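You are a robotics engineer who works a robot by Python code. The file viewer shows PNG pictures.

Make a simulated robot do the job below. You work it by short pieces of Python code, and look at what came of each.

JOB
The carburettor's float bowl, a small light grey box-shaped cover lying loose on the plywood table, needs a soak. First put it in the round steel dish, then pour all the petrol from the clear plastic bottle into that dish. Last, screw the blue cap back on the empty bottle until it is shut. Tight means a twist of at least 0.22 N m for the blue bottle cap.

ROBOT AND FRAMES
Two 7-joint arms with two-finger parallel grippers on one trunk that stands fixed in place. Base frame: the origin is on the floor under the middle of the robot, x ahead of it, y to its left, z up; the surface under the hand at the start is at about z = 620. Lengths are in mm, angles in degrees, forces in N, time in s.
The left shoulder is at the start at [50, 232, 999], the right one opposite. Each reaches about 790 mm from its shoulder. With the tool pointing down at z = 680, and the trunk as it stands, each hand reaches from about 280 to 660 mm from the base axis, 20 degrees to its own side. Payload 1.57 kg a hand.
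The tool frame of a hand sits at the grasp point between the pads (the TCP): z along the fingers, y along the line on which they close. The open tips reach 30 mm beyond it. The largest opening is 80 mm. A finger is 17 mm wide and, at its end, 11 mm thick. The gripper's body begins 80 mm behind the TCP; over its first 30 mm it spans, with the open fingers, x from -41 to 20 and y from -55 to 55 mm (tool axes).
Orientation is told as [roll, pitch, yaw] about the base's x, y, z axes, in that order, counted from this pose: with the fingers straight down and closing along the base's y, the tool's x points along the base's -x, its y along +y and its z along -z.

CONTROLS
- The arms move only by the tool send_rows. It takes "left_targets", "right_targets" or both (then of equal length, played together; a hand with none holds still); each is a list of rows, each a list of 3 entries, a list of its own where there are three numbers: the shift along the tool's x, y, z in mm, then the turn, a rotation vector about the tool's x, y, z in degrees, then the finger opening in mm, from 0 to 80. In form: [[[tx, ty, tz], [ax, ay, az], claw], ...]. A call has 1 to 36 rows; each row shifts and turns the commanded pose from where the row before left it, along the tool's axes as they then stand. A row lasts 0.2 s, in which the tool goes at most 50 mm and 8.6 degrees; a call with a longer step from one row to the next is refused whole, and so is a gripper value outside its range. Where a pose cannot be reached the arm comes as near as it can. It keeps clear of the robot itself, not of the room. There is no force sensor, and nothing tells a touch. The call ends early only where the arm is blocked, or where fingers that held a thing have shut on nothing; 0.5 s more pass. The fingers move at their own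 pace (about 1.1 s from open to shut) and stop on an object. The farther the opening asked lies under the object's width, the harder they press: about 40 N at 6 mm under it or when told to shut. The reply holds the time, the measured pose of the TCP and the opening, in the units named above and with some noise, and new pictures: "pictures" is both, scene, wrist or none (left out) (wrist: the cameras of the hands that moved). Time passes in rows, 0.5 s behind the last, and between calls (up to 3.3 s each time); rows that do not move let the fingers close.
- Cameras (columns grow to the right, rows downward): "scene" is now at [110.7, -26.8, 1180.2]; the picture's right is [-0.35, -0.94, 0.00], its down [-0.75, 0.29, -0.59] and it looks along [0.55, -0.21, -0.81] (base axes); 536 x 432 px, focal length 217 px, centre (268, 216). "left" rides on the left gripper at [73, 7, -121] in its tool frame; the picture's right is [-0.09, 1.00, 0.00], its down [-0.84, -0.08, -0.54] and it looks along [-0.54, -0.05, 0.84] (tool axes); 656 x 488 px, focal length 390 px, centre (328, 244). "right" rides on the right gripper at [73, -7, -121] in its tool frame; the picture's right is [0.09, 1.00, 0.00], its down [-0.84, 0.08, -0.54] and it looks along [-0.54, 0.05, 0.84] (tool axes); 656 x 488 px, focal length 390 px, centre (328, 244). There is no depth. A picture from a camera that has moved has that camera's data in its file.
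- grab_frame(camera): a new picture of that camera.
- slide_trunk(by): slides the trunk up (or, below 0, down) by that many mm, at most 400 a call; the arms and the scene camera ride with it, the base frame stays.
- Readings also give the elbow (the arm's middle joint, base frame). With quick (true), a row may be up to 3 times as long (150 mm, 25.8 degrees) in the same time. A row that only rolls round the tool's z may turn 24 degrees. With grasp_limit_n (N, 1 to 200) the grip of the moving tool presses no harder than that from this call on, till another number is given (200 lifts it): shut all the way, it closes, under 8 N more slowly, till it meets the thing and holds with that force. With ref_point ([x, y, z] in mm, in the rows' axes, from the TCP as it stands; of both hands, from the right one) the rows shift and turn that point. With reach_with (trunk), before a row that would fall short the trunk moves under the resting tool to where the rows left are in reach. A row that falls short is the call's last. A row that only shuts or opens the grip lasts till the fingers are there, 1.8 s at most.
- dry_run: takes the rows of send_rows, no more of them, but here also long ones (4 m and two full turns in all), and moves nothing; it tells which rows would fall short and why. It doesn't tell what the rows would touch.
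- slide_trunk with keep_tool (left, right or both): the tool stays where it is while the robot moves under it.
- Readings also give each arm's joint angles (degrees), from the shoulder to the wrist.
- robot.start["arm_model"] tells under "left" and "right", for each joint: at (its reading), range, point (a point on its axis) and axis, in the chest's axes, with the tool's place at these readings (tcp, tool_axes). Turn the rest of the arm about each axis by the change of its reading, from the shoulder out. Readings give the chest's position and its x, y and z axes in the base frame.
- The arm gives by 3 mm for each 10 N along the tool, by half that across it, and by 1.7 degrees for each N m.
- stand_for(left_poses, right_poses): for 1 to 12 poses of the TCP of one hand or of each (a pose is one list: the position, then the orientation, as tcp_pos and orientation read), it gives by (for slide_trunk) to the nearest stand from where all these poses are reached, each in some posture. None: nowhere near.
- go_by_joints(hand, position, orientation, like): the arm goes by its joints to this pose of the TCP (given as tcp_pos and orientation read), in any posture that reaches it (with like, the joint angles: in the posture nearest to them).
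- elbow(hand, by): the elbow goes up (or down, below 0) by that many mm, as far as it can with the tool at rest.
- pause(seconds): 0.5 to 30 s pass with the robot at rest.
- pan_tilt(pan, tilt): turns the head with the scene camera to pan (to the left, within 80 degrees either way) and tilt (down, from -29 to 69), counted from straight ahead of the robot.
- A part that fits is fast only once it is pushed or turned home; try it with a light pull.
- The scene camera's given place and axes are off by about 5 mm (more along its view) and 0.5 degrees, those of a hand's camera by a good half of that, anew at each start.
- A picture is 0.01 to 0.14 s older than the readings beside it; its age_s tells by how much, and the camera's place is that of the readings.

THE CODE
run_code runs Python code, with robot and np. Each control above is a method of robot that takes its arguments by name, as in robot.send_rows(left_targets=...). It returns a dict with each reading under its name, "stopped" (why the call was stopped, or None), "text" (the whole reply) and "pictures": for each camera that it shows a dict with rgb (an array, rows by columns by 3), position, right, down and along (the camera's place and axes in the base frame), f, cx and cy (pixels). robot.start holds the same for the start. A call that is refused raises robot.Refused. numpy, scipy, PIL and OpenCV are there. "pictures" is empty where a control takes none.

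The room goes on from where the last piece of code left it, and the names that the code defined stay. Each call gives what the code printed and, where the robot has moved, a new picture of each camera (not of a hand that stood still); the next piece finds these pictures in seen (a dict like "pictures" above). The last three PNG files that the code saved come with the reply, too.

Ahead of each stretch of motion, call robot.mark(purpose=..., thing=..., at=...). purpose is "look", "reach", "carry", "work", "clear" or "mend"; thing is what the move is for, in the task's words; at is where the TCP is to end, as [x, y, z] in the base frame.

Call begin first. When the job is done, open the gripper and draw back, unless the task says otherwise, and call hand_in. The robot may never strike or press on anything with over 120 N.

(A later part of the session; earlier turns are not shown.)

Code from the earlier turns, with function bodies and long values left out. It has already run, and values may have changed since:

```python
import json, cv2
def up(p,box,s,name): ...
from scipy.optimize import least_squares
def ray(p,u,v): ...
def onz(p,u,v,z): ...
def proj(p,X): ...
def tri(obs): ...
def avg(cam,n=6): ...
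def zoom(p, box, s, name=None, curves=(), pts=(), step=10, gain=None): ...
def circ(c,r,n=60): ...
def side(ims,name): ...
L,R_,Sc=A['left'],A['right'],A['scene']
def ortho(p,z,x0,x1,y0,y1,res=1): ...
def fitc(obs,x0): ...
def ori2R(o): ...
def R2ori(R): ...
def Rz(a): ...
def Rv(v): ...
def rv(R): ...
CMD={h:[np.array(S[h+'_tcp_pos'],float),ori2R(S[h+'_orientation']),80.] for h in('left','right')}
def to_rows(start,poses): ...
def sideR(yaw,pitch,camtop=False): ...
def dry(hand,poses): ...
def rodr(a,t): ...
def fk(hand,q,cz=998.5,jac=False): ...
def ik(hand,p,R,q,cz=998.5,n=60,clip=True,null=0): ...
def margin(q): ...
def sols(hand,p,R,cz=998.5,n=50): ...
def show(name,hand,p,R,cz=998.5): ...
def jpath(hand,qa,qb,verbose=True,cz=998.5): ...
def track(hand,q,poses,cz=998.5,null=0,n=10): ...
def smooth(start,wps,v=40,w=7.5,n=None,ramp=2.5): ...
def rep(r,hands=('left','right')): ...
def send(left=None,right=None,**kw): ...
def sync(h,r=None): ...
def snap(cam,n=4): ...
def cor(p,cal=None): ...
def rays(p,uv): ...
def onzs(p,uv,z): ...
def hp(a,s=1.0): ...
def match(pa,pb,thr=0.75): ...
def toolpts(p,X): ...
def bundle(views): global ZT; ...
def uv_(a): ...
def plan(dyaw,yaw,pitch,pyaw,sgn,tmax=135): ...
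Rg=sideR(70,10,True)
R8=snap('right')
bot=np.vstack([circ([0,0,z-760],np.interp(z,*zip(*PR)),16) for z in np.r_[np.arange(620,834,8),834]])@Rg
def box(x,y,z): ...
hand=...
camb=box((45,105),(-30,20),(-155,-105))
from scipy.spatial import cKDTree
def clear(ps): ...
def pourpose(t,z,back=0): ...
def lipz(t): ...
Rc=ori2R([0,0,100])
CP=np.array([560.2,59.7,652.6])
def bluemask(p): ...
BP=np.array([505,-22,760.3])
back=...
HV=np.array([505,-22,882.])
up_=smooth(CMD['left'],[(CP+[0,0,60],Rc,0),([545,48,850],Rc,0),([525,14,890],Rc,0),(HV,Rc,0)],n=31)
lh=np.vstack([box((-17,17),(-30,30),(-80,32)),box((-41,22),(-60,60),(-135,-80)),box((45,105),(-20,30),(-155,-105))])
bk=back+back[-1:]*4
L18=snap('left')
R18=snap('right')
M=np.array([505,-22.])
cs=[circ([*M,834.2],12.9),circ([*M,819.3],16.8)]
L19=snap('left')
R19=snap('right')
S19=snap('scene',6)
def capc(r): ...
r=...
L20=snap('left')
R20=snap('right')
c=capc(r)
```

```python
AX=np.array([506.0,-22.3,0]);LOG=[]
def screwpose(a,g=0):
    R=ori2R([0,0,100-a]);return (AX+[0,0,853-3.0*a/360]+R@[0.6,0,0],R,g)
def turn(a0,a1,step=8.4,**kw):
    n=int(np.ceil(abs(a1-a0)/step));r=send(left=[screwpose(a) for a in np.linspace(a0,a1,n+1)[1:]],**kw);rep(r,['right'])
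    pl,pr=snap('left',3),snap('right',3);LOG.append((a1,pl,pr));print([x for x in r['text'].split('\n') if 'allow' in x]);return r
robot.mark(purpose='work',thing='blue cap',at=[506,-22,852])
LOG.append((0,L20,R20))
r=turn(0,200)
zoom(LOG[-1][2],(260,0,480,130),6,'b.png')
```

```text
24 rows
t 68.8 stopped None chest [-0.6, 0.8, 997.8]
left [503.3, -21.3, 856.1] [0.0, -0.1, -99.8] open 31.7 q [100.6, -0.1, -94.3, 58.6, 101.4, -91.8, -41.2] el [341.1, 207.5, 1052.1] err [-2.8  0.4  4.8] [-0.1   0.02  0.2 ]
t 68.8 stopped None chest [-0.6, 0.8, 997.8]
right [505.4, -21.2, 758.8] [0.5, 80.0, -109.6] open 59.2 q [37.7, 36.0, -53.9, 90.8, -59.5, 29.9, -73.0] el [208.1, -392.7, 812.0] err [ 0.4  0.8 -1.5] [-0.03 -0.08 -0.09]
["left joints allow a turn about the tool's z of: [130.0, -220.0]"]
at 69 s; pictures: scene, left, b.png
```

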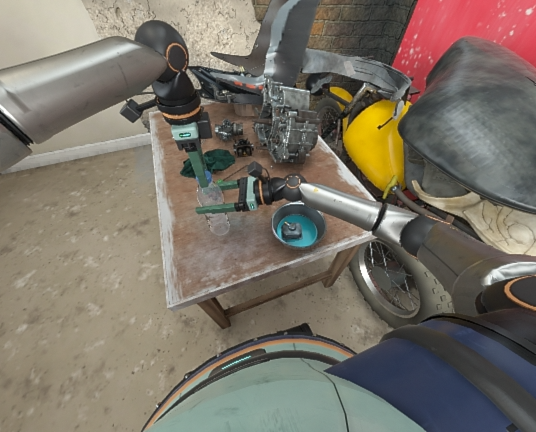

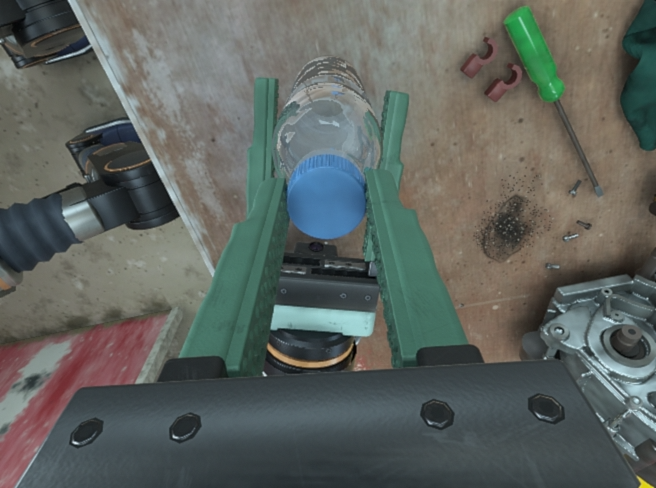

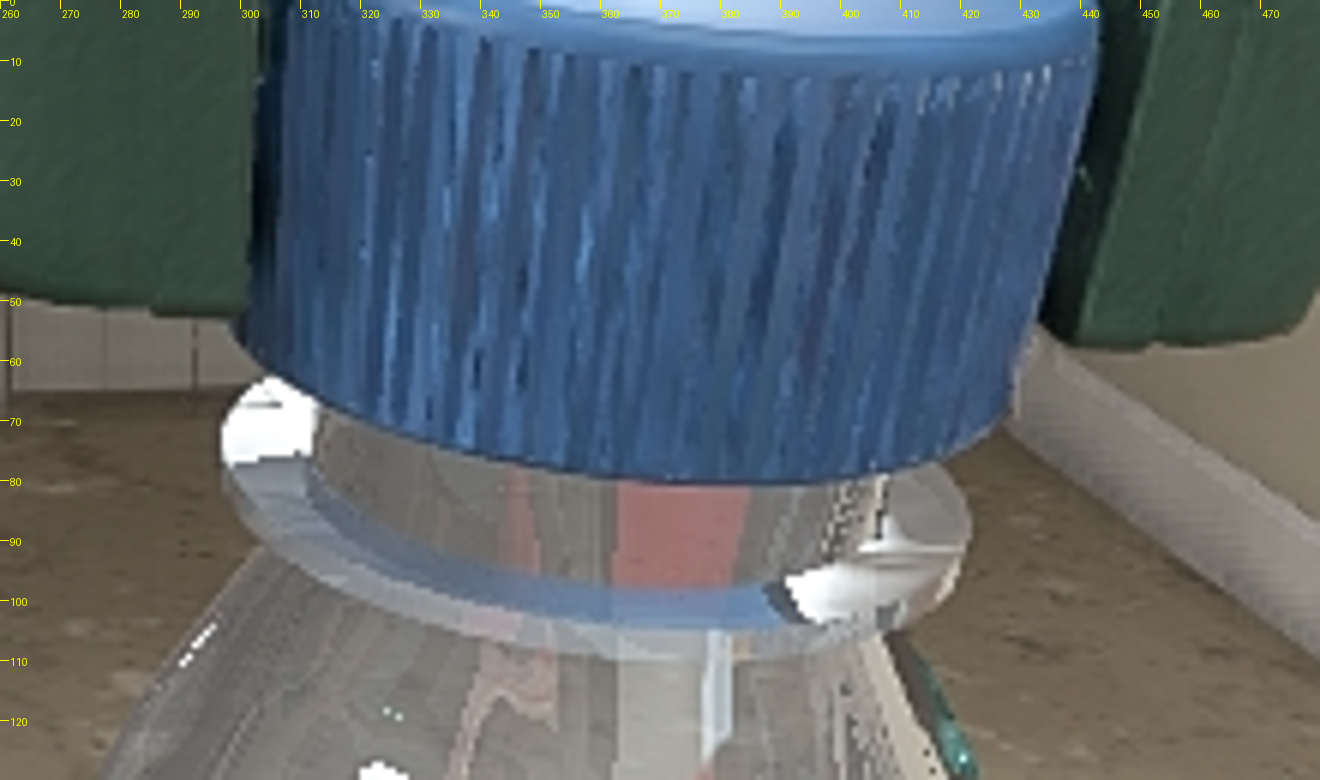

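```python
def screwpose(a,g=0):
    R=ori2R([0,0,100-a]);k=np.clip((a-200)/60,0,1);return (AX+[-1.0*k,0,853-3.0*a/360+1.0*k]+R@[0.6,0,0],R,g)
r=turn(200,320)
zoom(LOG[-1][2],(260,0,480,130),6,'b.png')
side([zoom(x[1],(280,145,375,200),6) for x in LOG],'a.png')
```

```text
15 rows
t 72.4 stopped None chest [0.0, -0.4, 997.7]
left [505.6, -21.5, 852.5] [0.2, 0.0, 140.8] open 31.9 q [98.2, -0.2, -90.0, 58.2, 97.2, -94.2, -160.5] el [342.2, 210.0, 1038.7] err [0.1 1.2 1.2] [-0.15  0.13  0.8 ]
t 72.4 stopped None chest [0.0, -0.4, 997.7]
right [506.3, -21.7, 758.8] [-0.2, 80.0, -110.3] open 59.2 q [37.8, 36.1, -54.0, 90.9, -59.6, 29.8, -72.7] el [209.8, -393.7, 809.5] err [ 1.3  0.3 -1.5] [ 0.01  0.03 -0.1 ]
["left joints allow a turn about the tool's z of: [10.0, -340.0]"]
at 72 s; pictures: scene, left, b.png, a.png
```

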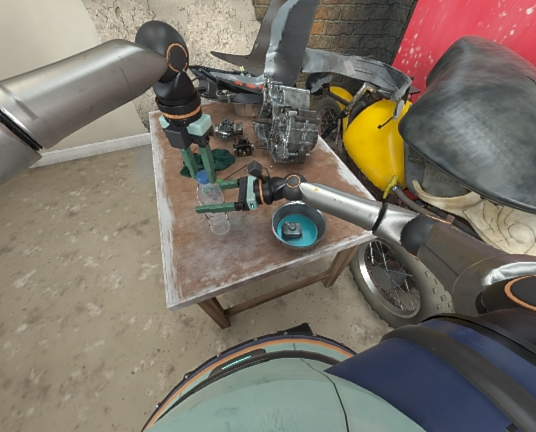

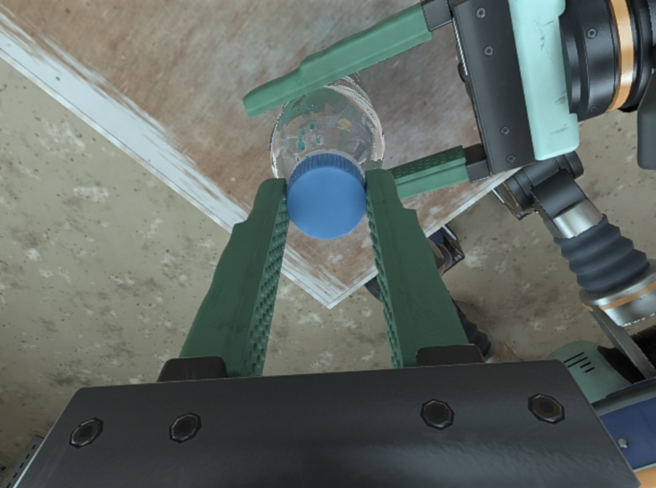

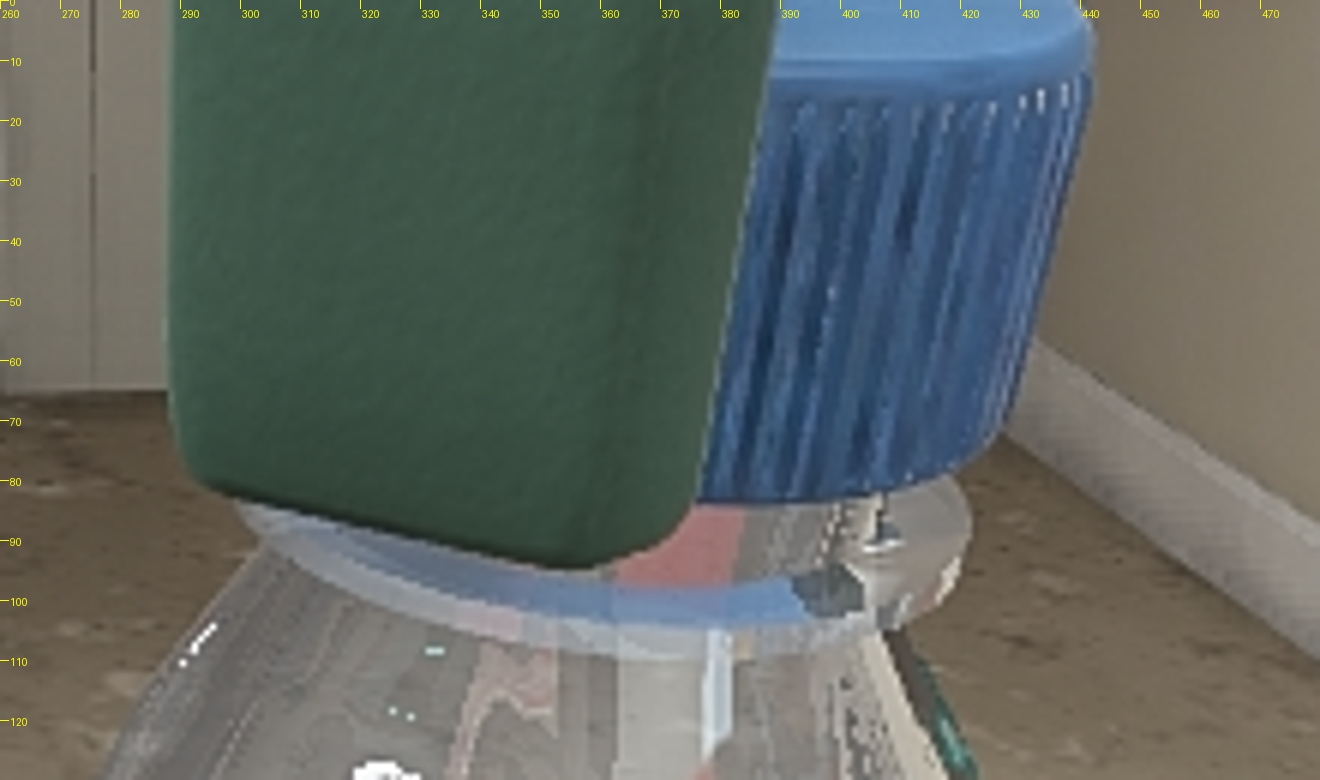

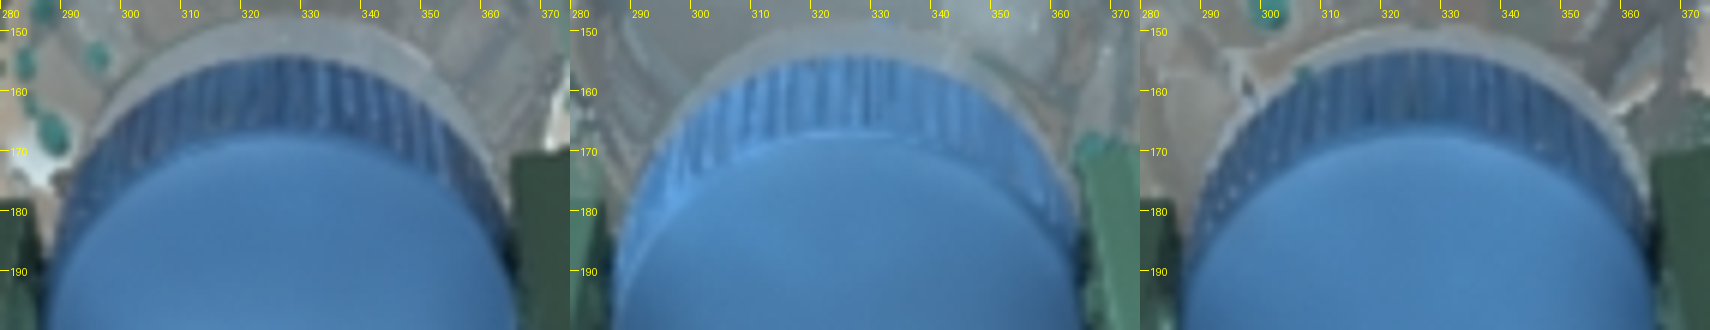

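```python
r=turn(320,327.5,step=4)
a,b=LOG[-2][2],LOG[-1][2]
side([zoom(a,(360,0,460,200),5),zoom(b,(360,0,460,200),5),zoom(R20,(360,0,460,200),5)],'a.png')
for rows in((20,35),(40,55),(60,72)):
    x=a['rgb'][rows[0]:rows[1],392:425].astype(float).mean(-1);x-=x.mean()
    cc=[]
    for s in range(-8,5):
        y=b['rgb'][rows[0]:rows[1],392+s:425+s].astype(float).mean(-1);y-=y.mean();cc.append((s,round(float((x*y).sum()/np.sqrt((x*x).sum()*(y*y).sum())),2)))
    print(cc)
```

```text
2 rows
t 73.1 stopped None chest [0.0, -0.4, 997.7]
left [505.1, -21.2, 852.3] [0.0, 0.0, 133.9] open 32.5 q [97.9, -0.1, -89.6, 58.7, 96.6, -94.3, -167.1] el [340.2, 213.7, 1040.1] err [-0.3  1.5  1. ] [0.  0.  1.4]
t 73.1 stopped None chest [0.0, -0.4, 997.7]
right [506.0, -21.7, 758.8] [0.6, 79.9, -109.9] open 59.2 q [37.8, 36.2, -54.0, 91.1, -59.7, 29.5, -72.6] el [209.8, -393.7, 809.5] err [ 1.   0.3 -1.5] [-0.13 -0.06 -0.49]
["left joints allow a turn about the tool's z of: [0.0, -340.0]"]
[(-8, 0.52), (-7, 0.42), (-6, 0.2), (-5, -0.04), (-4, -0.27), (-3, -0.17), (-2, 0.18), (-1, 0.64), (0, 0.77), (1, 0.25), (2, -0.04), (3, -0.15), (4, 0.02)]
[(-8, 0.47), (-7, 0.47), (-6, 0.3), (-5, 0.03), (-4, -0.23), (-3, -0.25), (-2, -0.01), (-1, 0.52), (0, 0.78), (1, 0.27), (2, -0.12), (3, -0.27), (4, -0.01)]
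[(-8, 0.2), (-7, 0.36), (-6, 0.34), (-5, 0.12), (-4, -0.33), (-3, -0.35), (-2, 0.0), (-1, 0.56), (0, 0.79), (1, 0.19), (2, -0.06), (3, -0.12), (4, 0.1)]
at 73 s; pictures: scene, left, a.png
```

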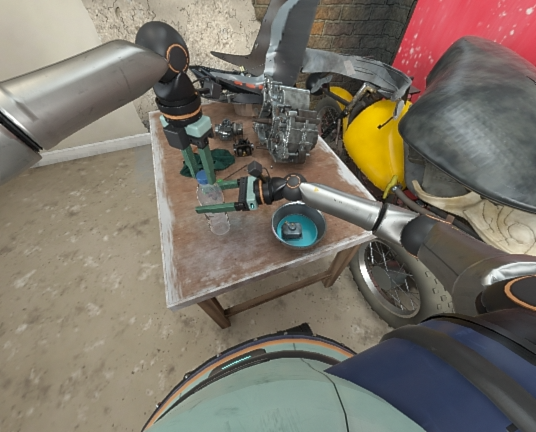

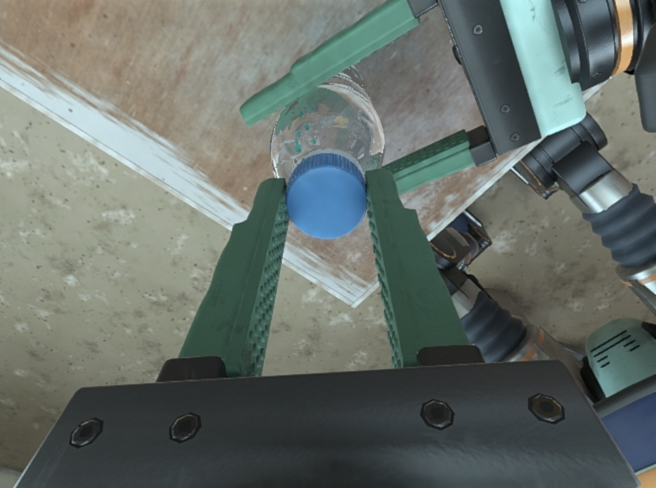

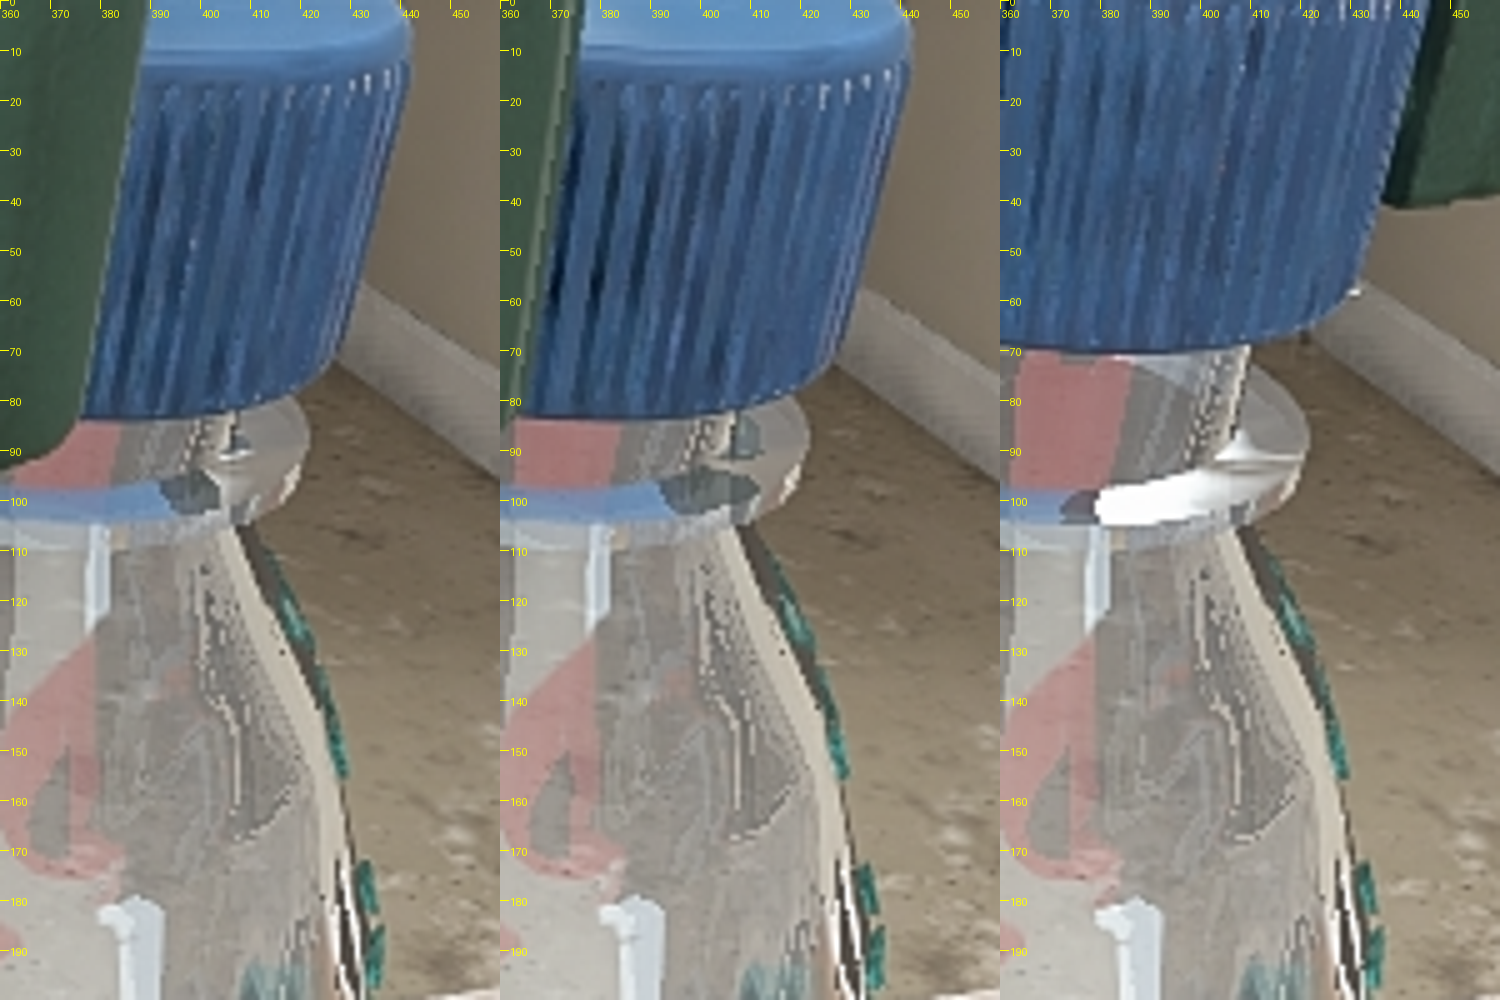

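```python
p,R,g=CMD['left']
robot.mark(purpose='clear',thing='blue cap',at=[470,70,950])
r=send(left=[(p,R,60)]);rep(r,['right'])
R23=snap('right',3);L23=snap('left',3)
side([zoom(LOG[-1][2],(280,0,460,130),4),zoom(R23,(280,0,460,130),4)],'a.png')
def sh(a,b,box):
    g=lambda p:cv2.cvtColor(p['rgb'][box[1]:box[3],box[0]:box[2]],cv2.COLOR_RGB2GRAY).astype(np.float32)
    W=np.eye(2,3,dtype=np.float32);cc,W=cv2.findTransformECC(g(a),g(b),W,cv2.MOTION_TRANSLATION,(3,100,1e-5),None,5);return W[:,2].round(2)
print('far background shift in right cam',sh(LOG[-1][2],R23,(0,10,250,110)),sh(LOG[-2][2],R23,(0,10,250,110)))
```

```text
1 rows
t 74.0 stopped None chest [0.2, -0.4, 997.7]
left [505.2, -22.0, 849.7] [0.1, 0.2, 132.6] open 60.1 q [97.7, -0.1, -89.6, 58.7, 96.5, -94.2, -168.2] el [343.8, 209.3, 1037.7] err [-0.2  0.7 -1.6] [-0.21 -0.06  0.1 ]
t 74.0 stopped None chest [0.2, -0.4, 997.7]
right [505.3, -21.0, 759.1] [0.1, 80.0, -109.7] open 59.2 q [37.9, 36.1, -54.0, 90.9, -59.5, 30.1, -72.8] el [209.4, -391.2, 809.9] err [ 0.3  1.  -1.2] [-0.01 -0.02  0.2 ]
far background shift in right cam [ 5.36 -0.18] [ 4.49 -0.72]
at 74 s; pictures: scene, left, a.png
```

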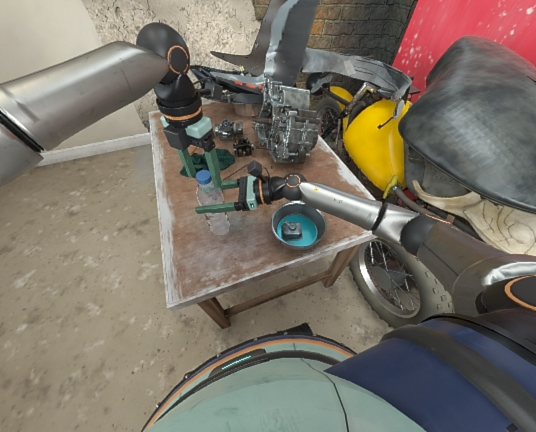

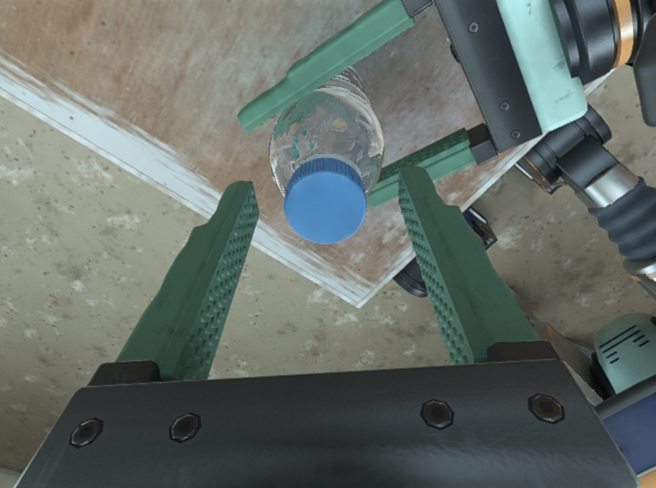

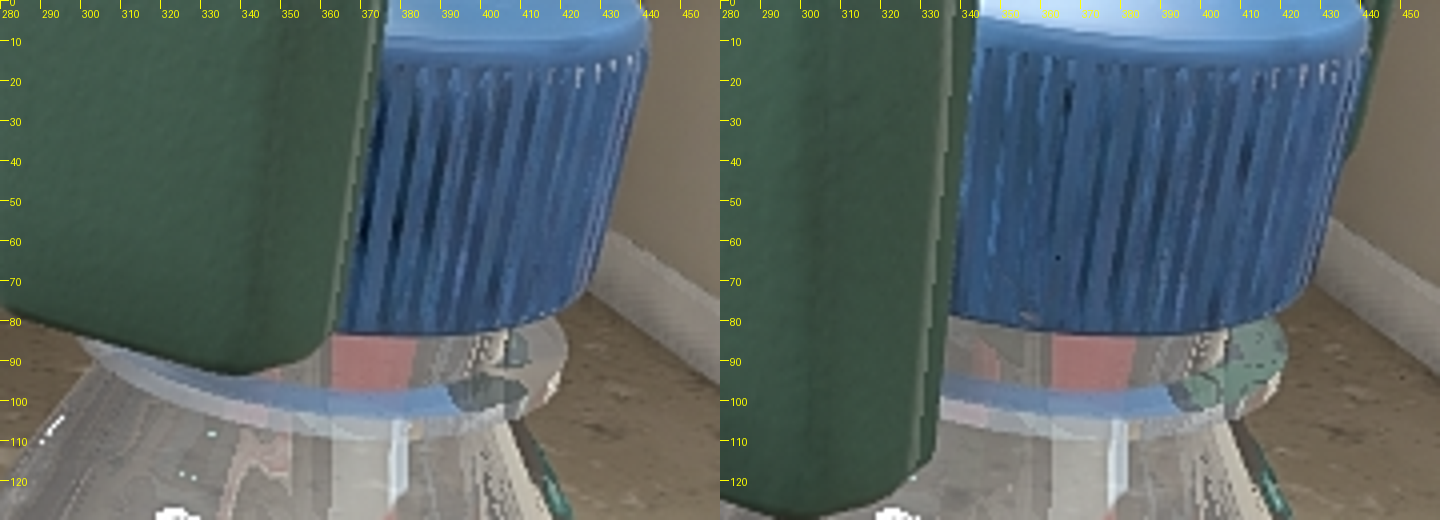

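```python
p,R,g=CMD['left']
END=np.r_[(BP-125*uv_(70))[:2],805]
lp=smooth(CMD['left'],[(p+[0,0,45],R,62),([480,50,930],Rz(25)@R,80)],n=12)
rp=[(BP,Rg,80)]*5+smooth([BP,Rg,80],[(BP-65*uv_(70)+[0,0,12],Rg,80),(END,Rg,80)],v=18)
print(dry('left',lp)['text'],dry('right',rp)['text'])
robot.mark(purpose='clear',thing='capped bottle',at=END.tolist())
r=send(left=lp,right=rp)
S24=snap('scene',6);R24=snap('right');L24=snap('left')
side([zoom(Sc,(150,110,400,310),3.5,step=50),zoom(S24,(150,110,400,310),3.5,step=50)],'a.png')
zoom(R24,(230,10,430,340),3,'b.png',step=50)
```

```text
every row is in reach every row is in reach
15 rows
t 77.3 stopped None chest [-0.4, -0.4, 998.4]
left [478.6, 49.9, 928.9] [-0.1, 0.0, 157.4] open 80.2 q [106.2, 14.4, -87.0, 74.1, 103.4, -100.8, -141.1] el [325.5, 286.5, 1080.9] err [-1.4 -0.1 -1.1] [ 0.09 -0.04 -0.1 ]
right [461.0, -137.7, 802.4] [0.1, 80.0, -109.7] open 79.8 q [26.8, 56.4, -39.2, 103.6, -46.7, 38.9, -77.4] el [143.2, -468.0, 850.6] err [-1.2  1.8 -2.6] [-0.01 -0.02  0.2 ]
at 77 s; pictures: scene, right, left, a.png, b.png
```

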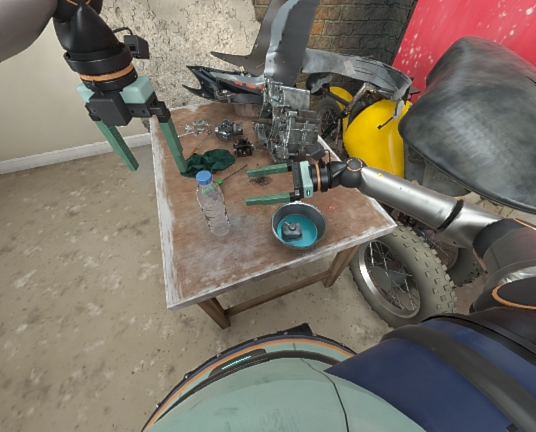

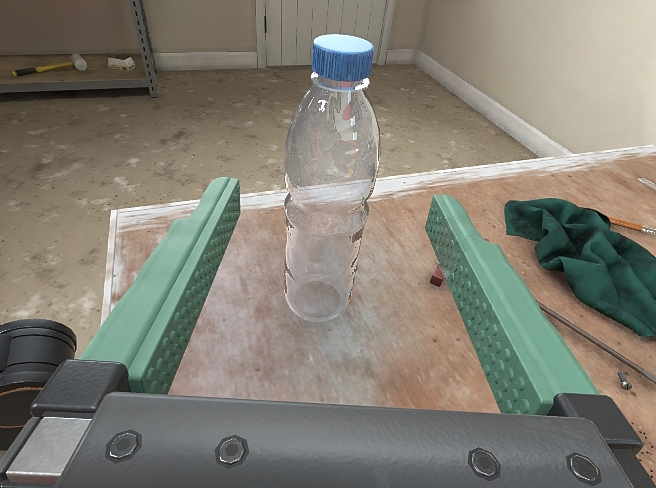

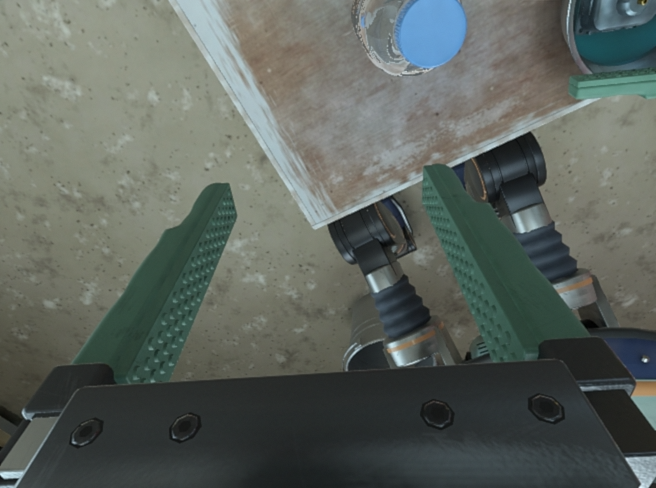

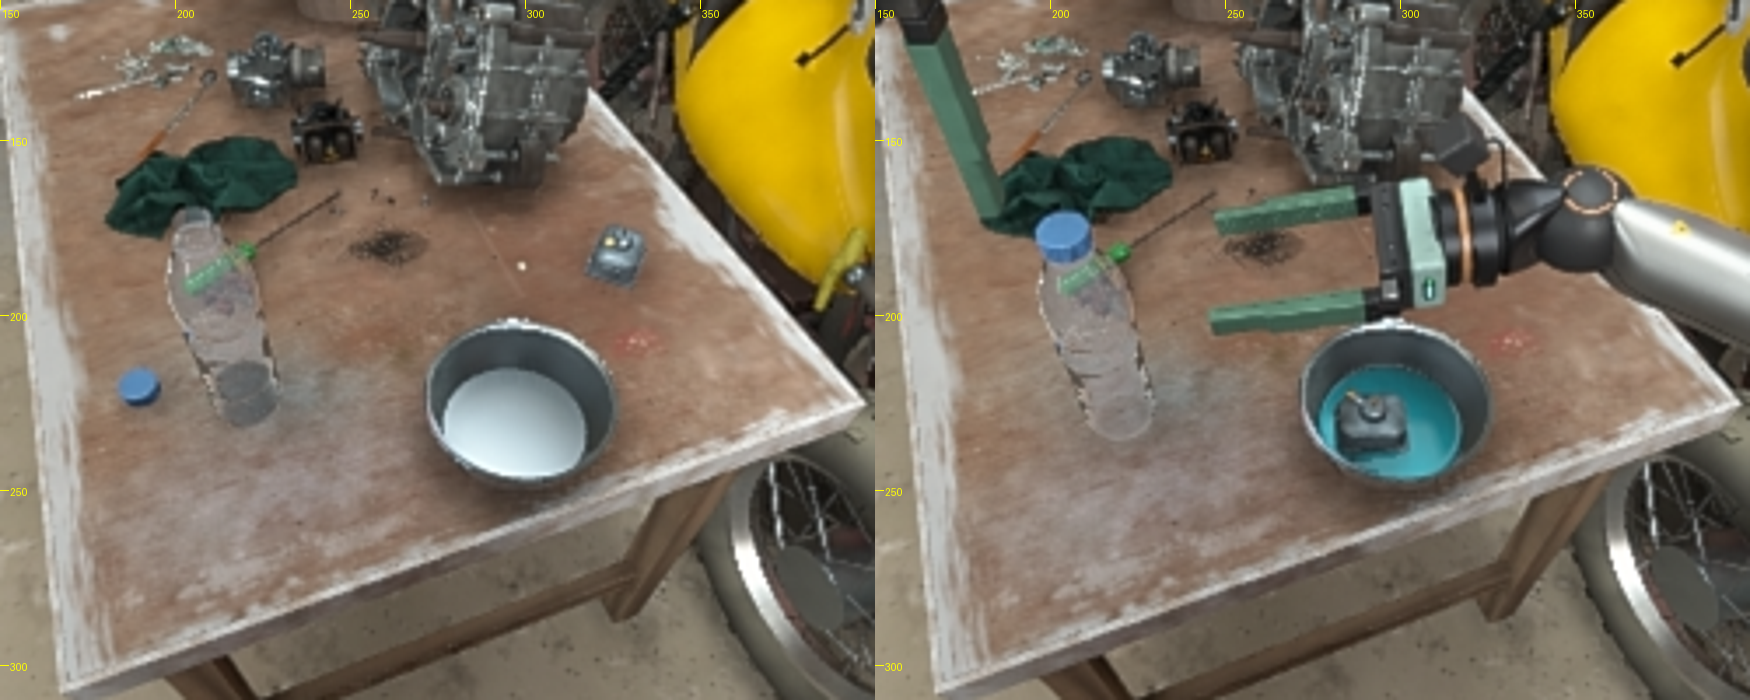

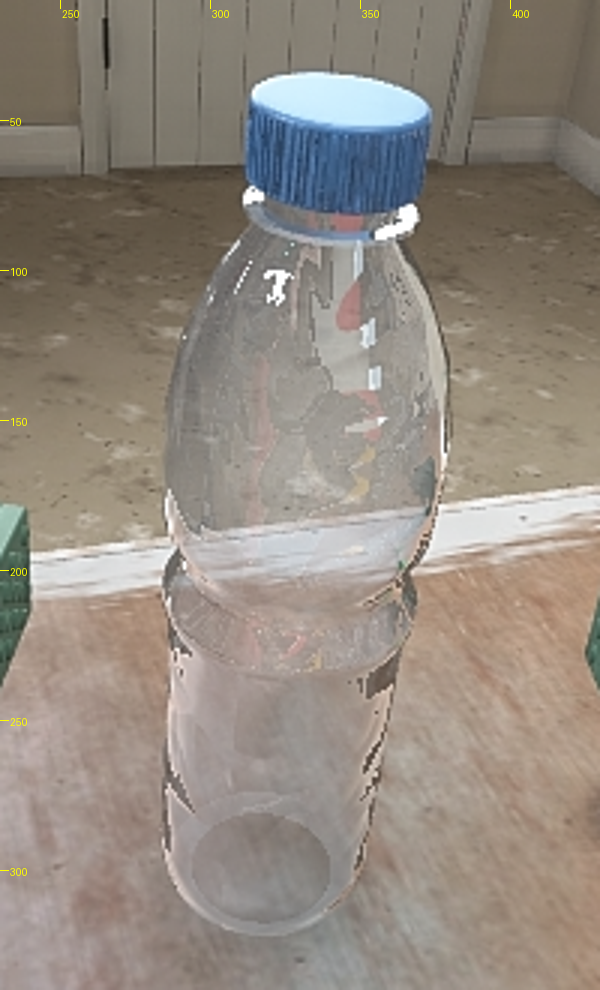

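```python
r24=cor(R24);r8=cor(R8)
def disc(p,pts,c):
    s=least_squares(lambda x:[np.linalg.norm(onz(p,u,v,x[0])[:2]-c-x[2]*uv_(-20)[:2])-x[1] for u,v in pts],[625,22,0]);return s.x.round(1)
print('disc now z,r',disc(r24,[(230+x/3,10+y/3) for x,y in[(191,866),(330,870),(260,813),(260,922)]],np.array([504.6,-22.5])))
print('petrol surface before z,r',disc(r8,[(230+x/3,y/3) for x,y in[(275,779),(200,810),(360,815),(235,785),(320,788)]],np.array([515,-25.8])))
side([zoom(R8,(270,240,380,335),7),zoom(R24,(265,235,375,330),7)],'a.png')
```

```text
disc now z,r [621.2  21.3  -1.1]
petrol surface before z,r [6.473e+02 2.590e+01 6.000e-01]
at 77 s; pictures: a.png
```

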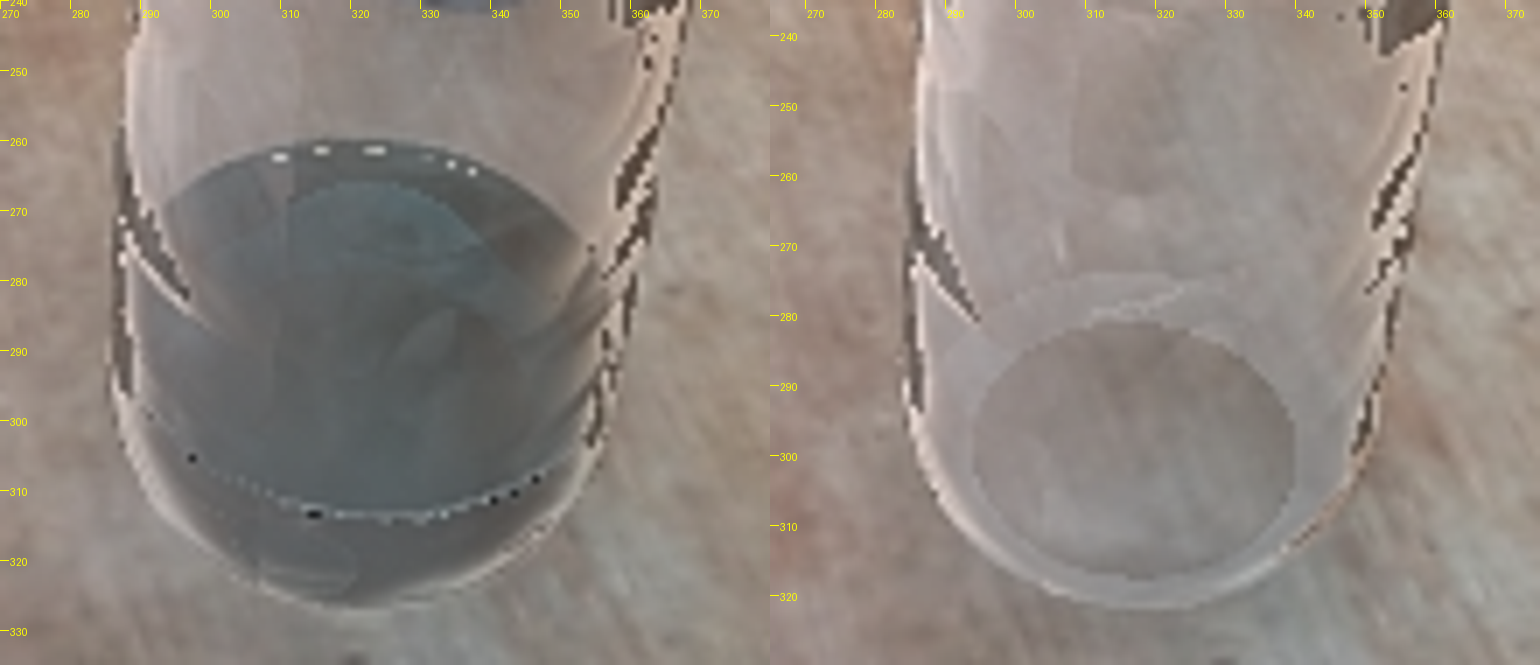

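Request:
hand_in()

```text
Handed in.
```

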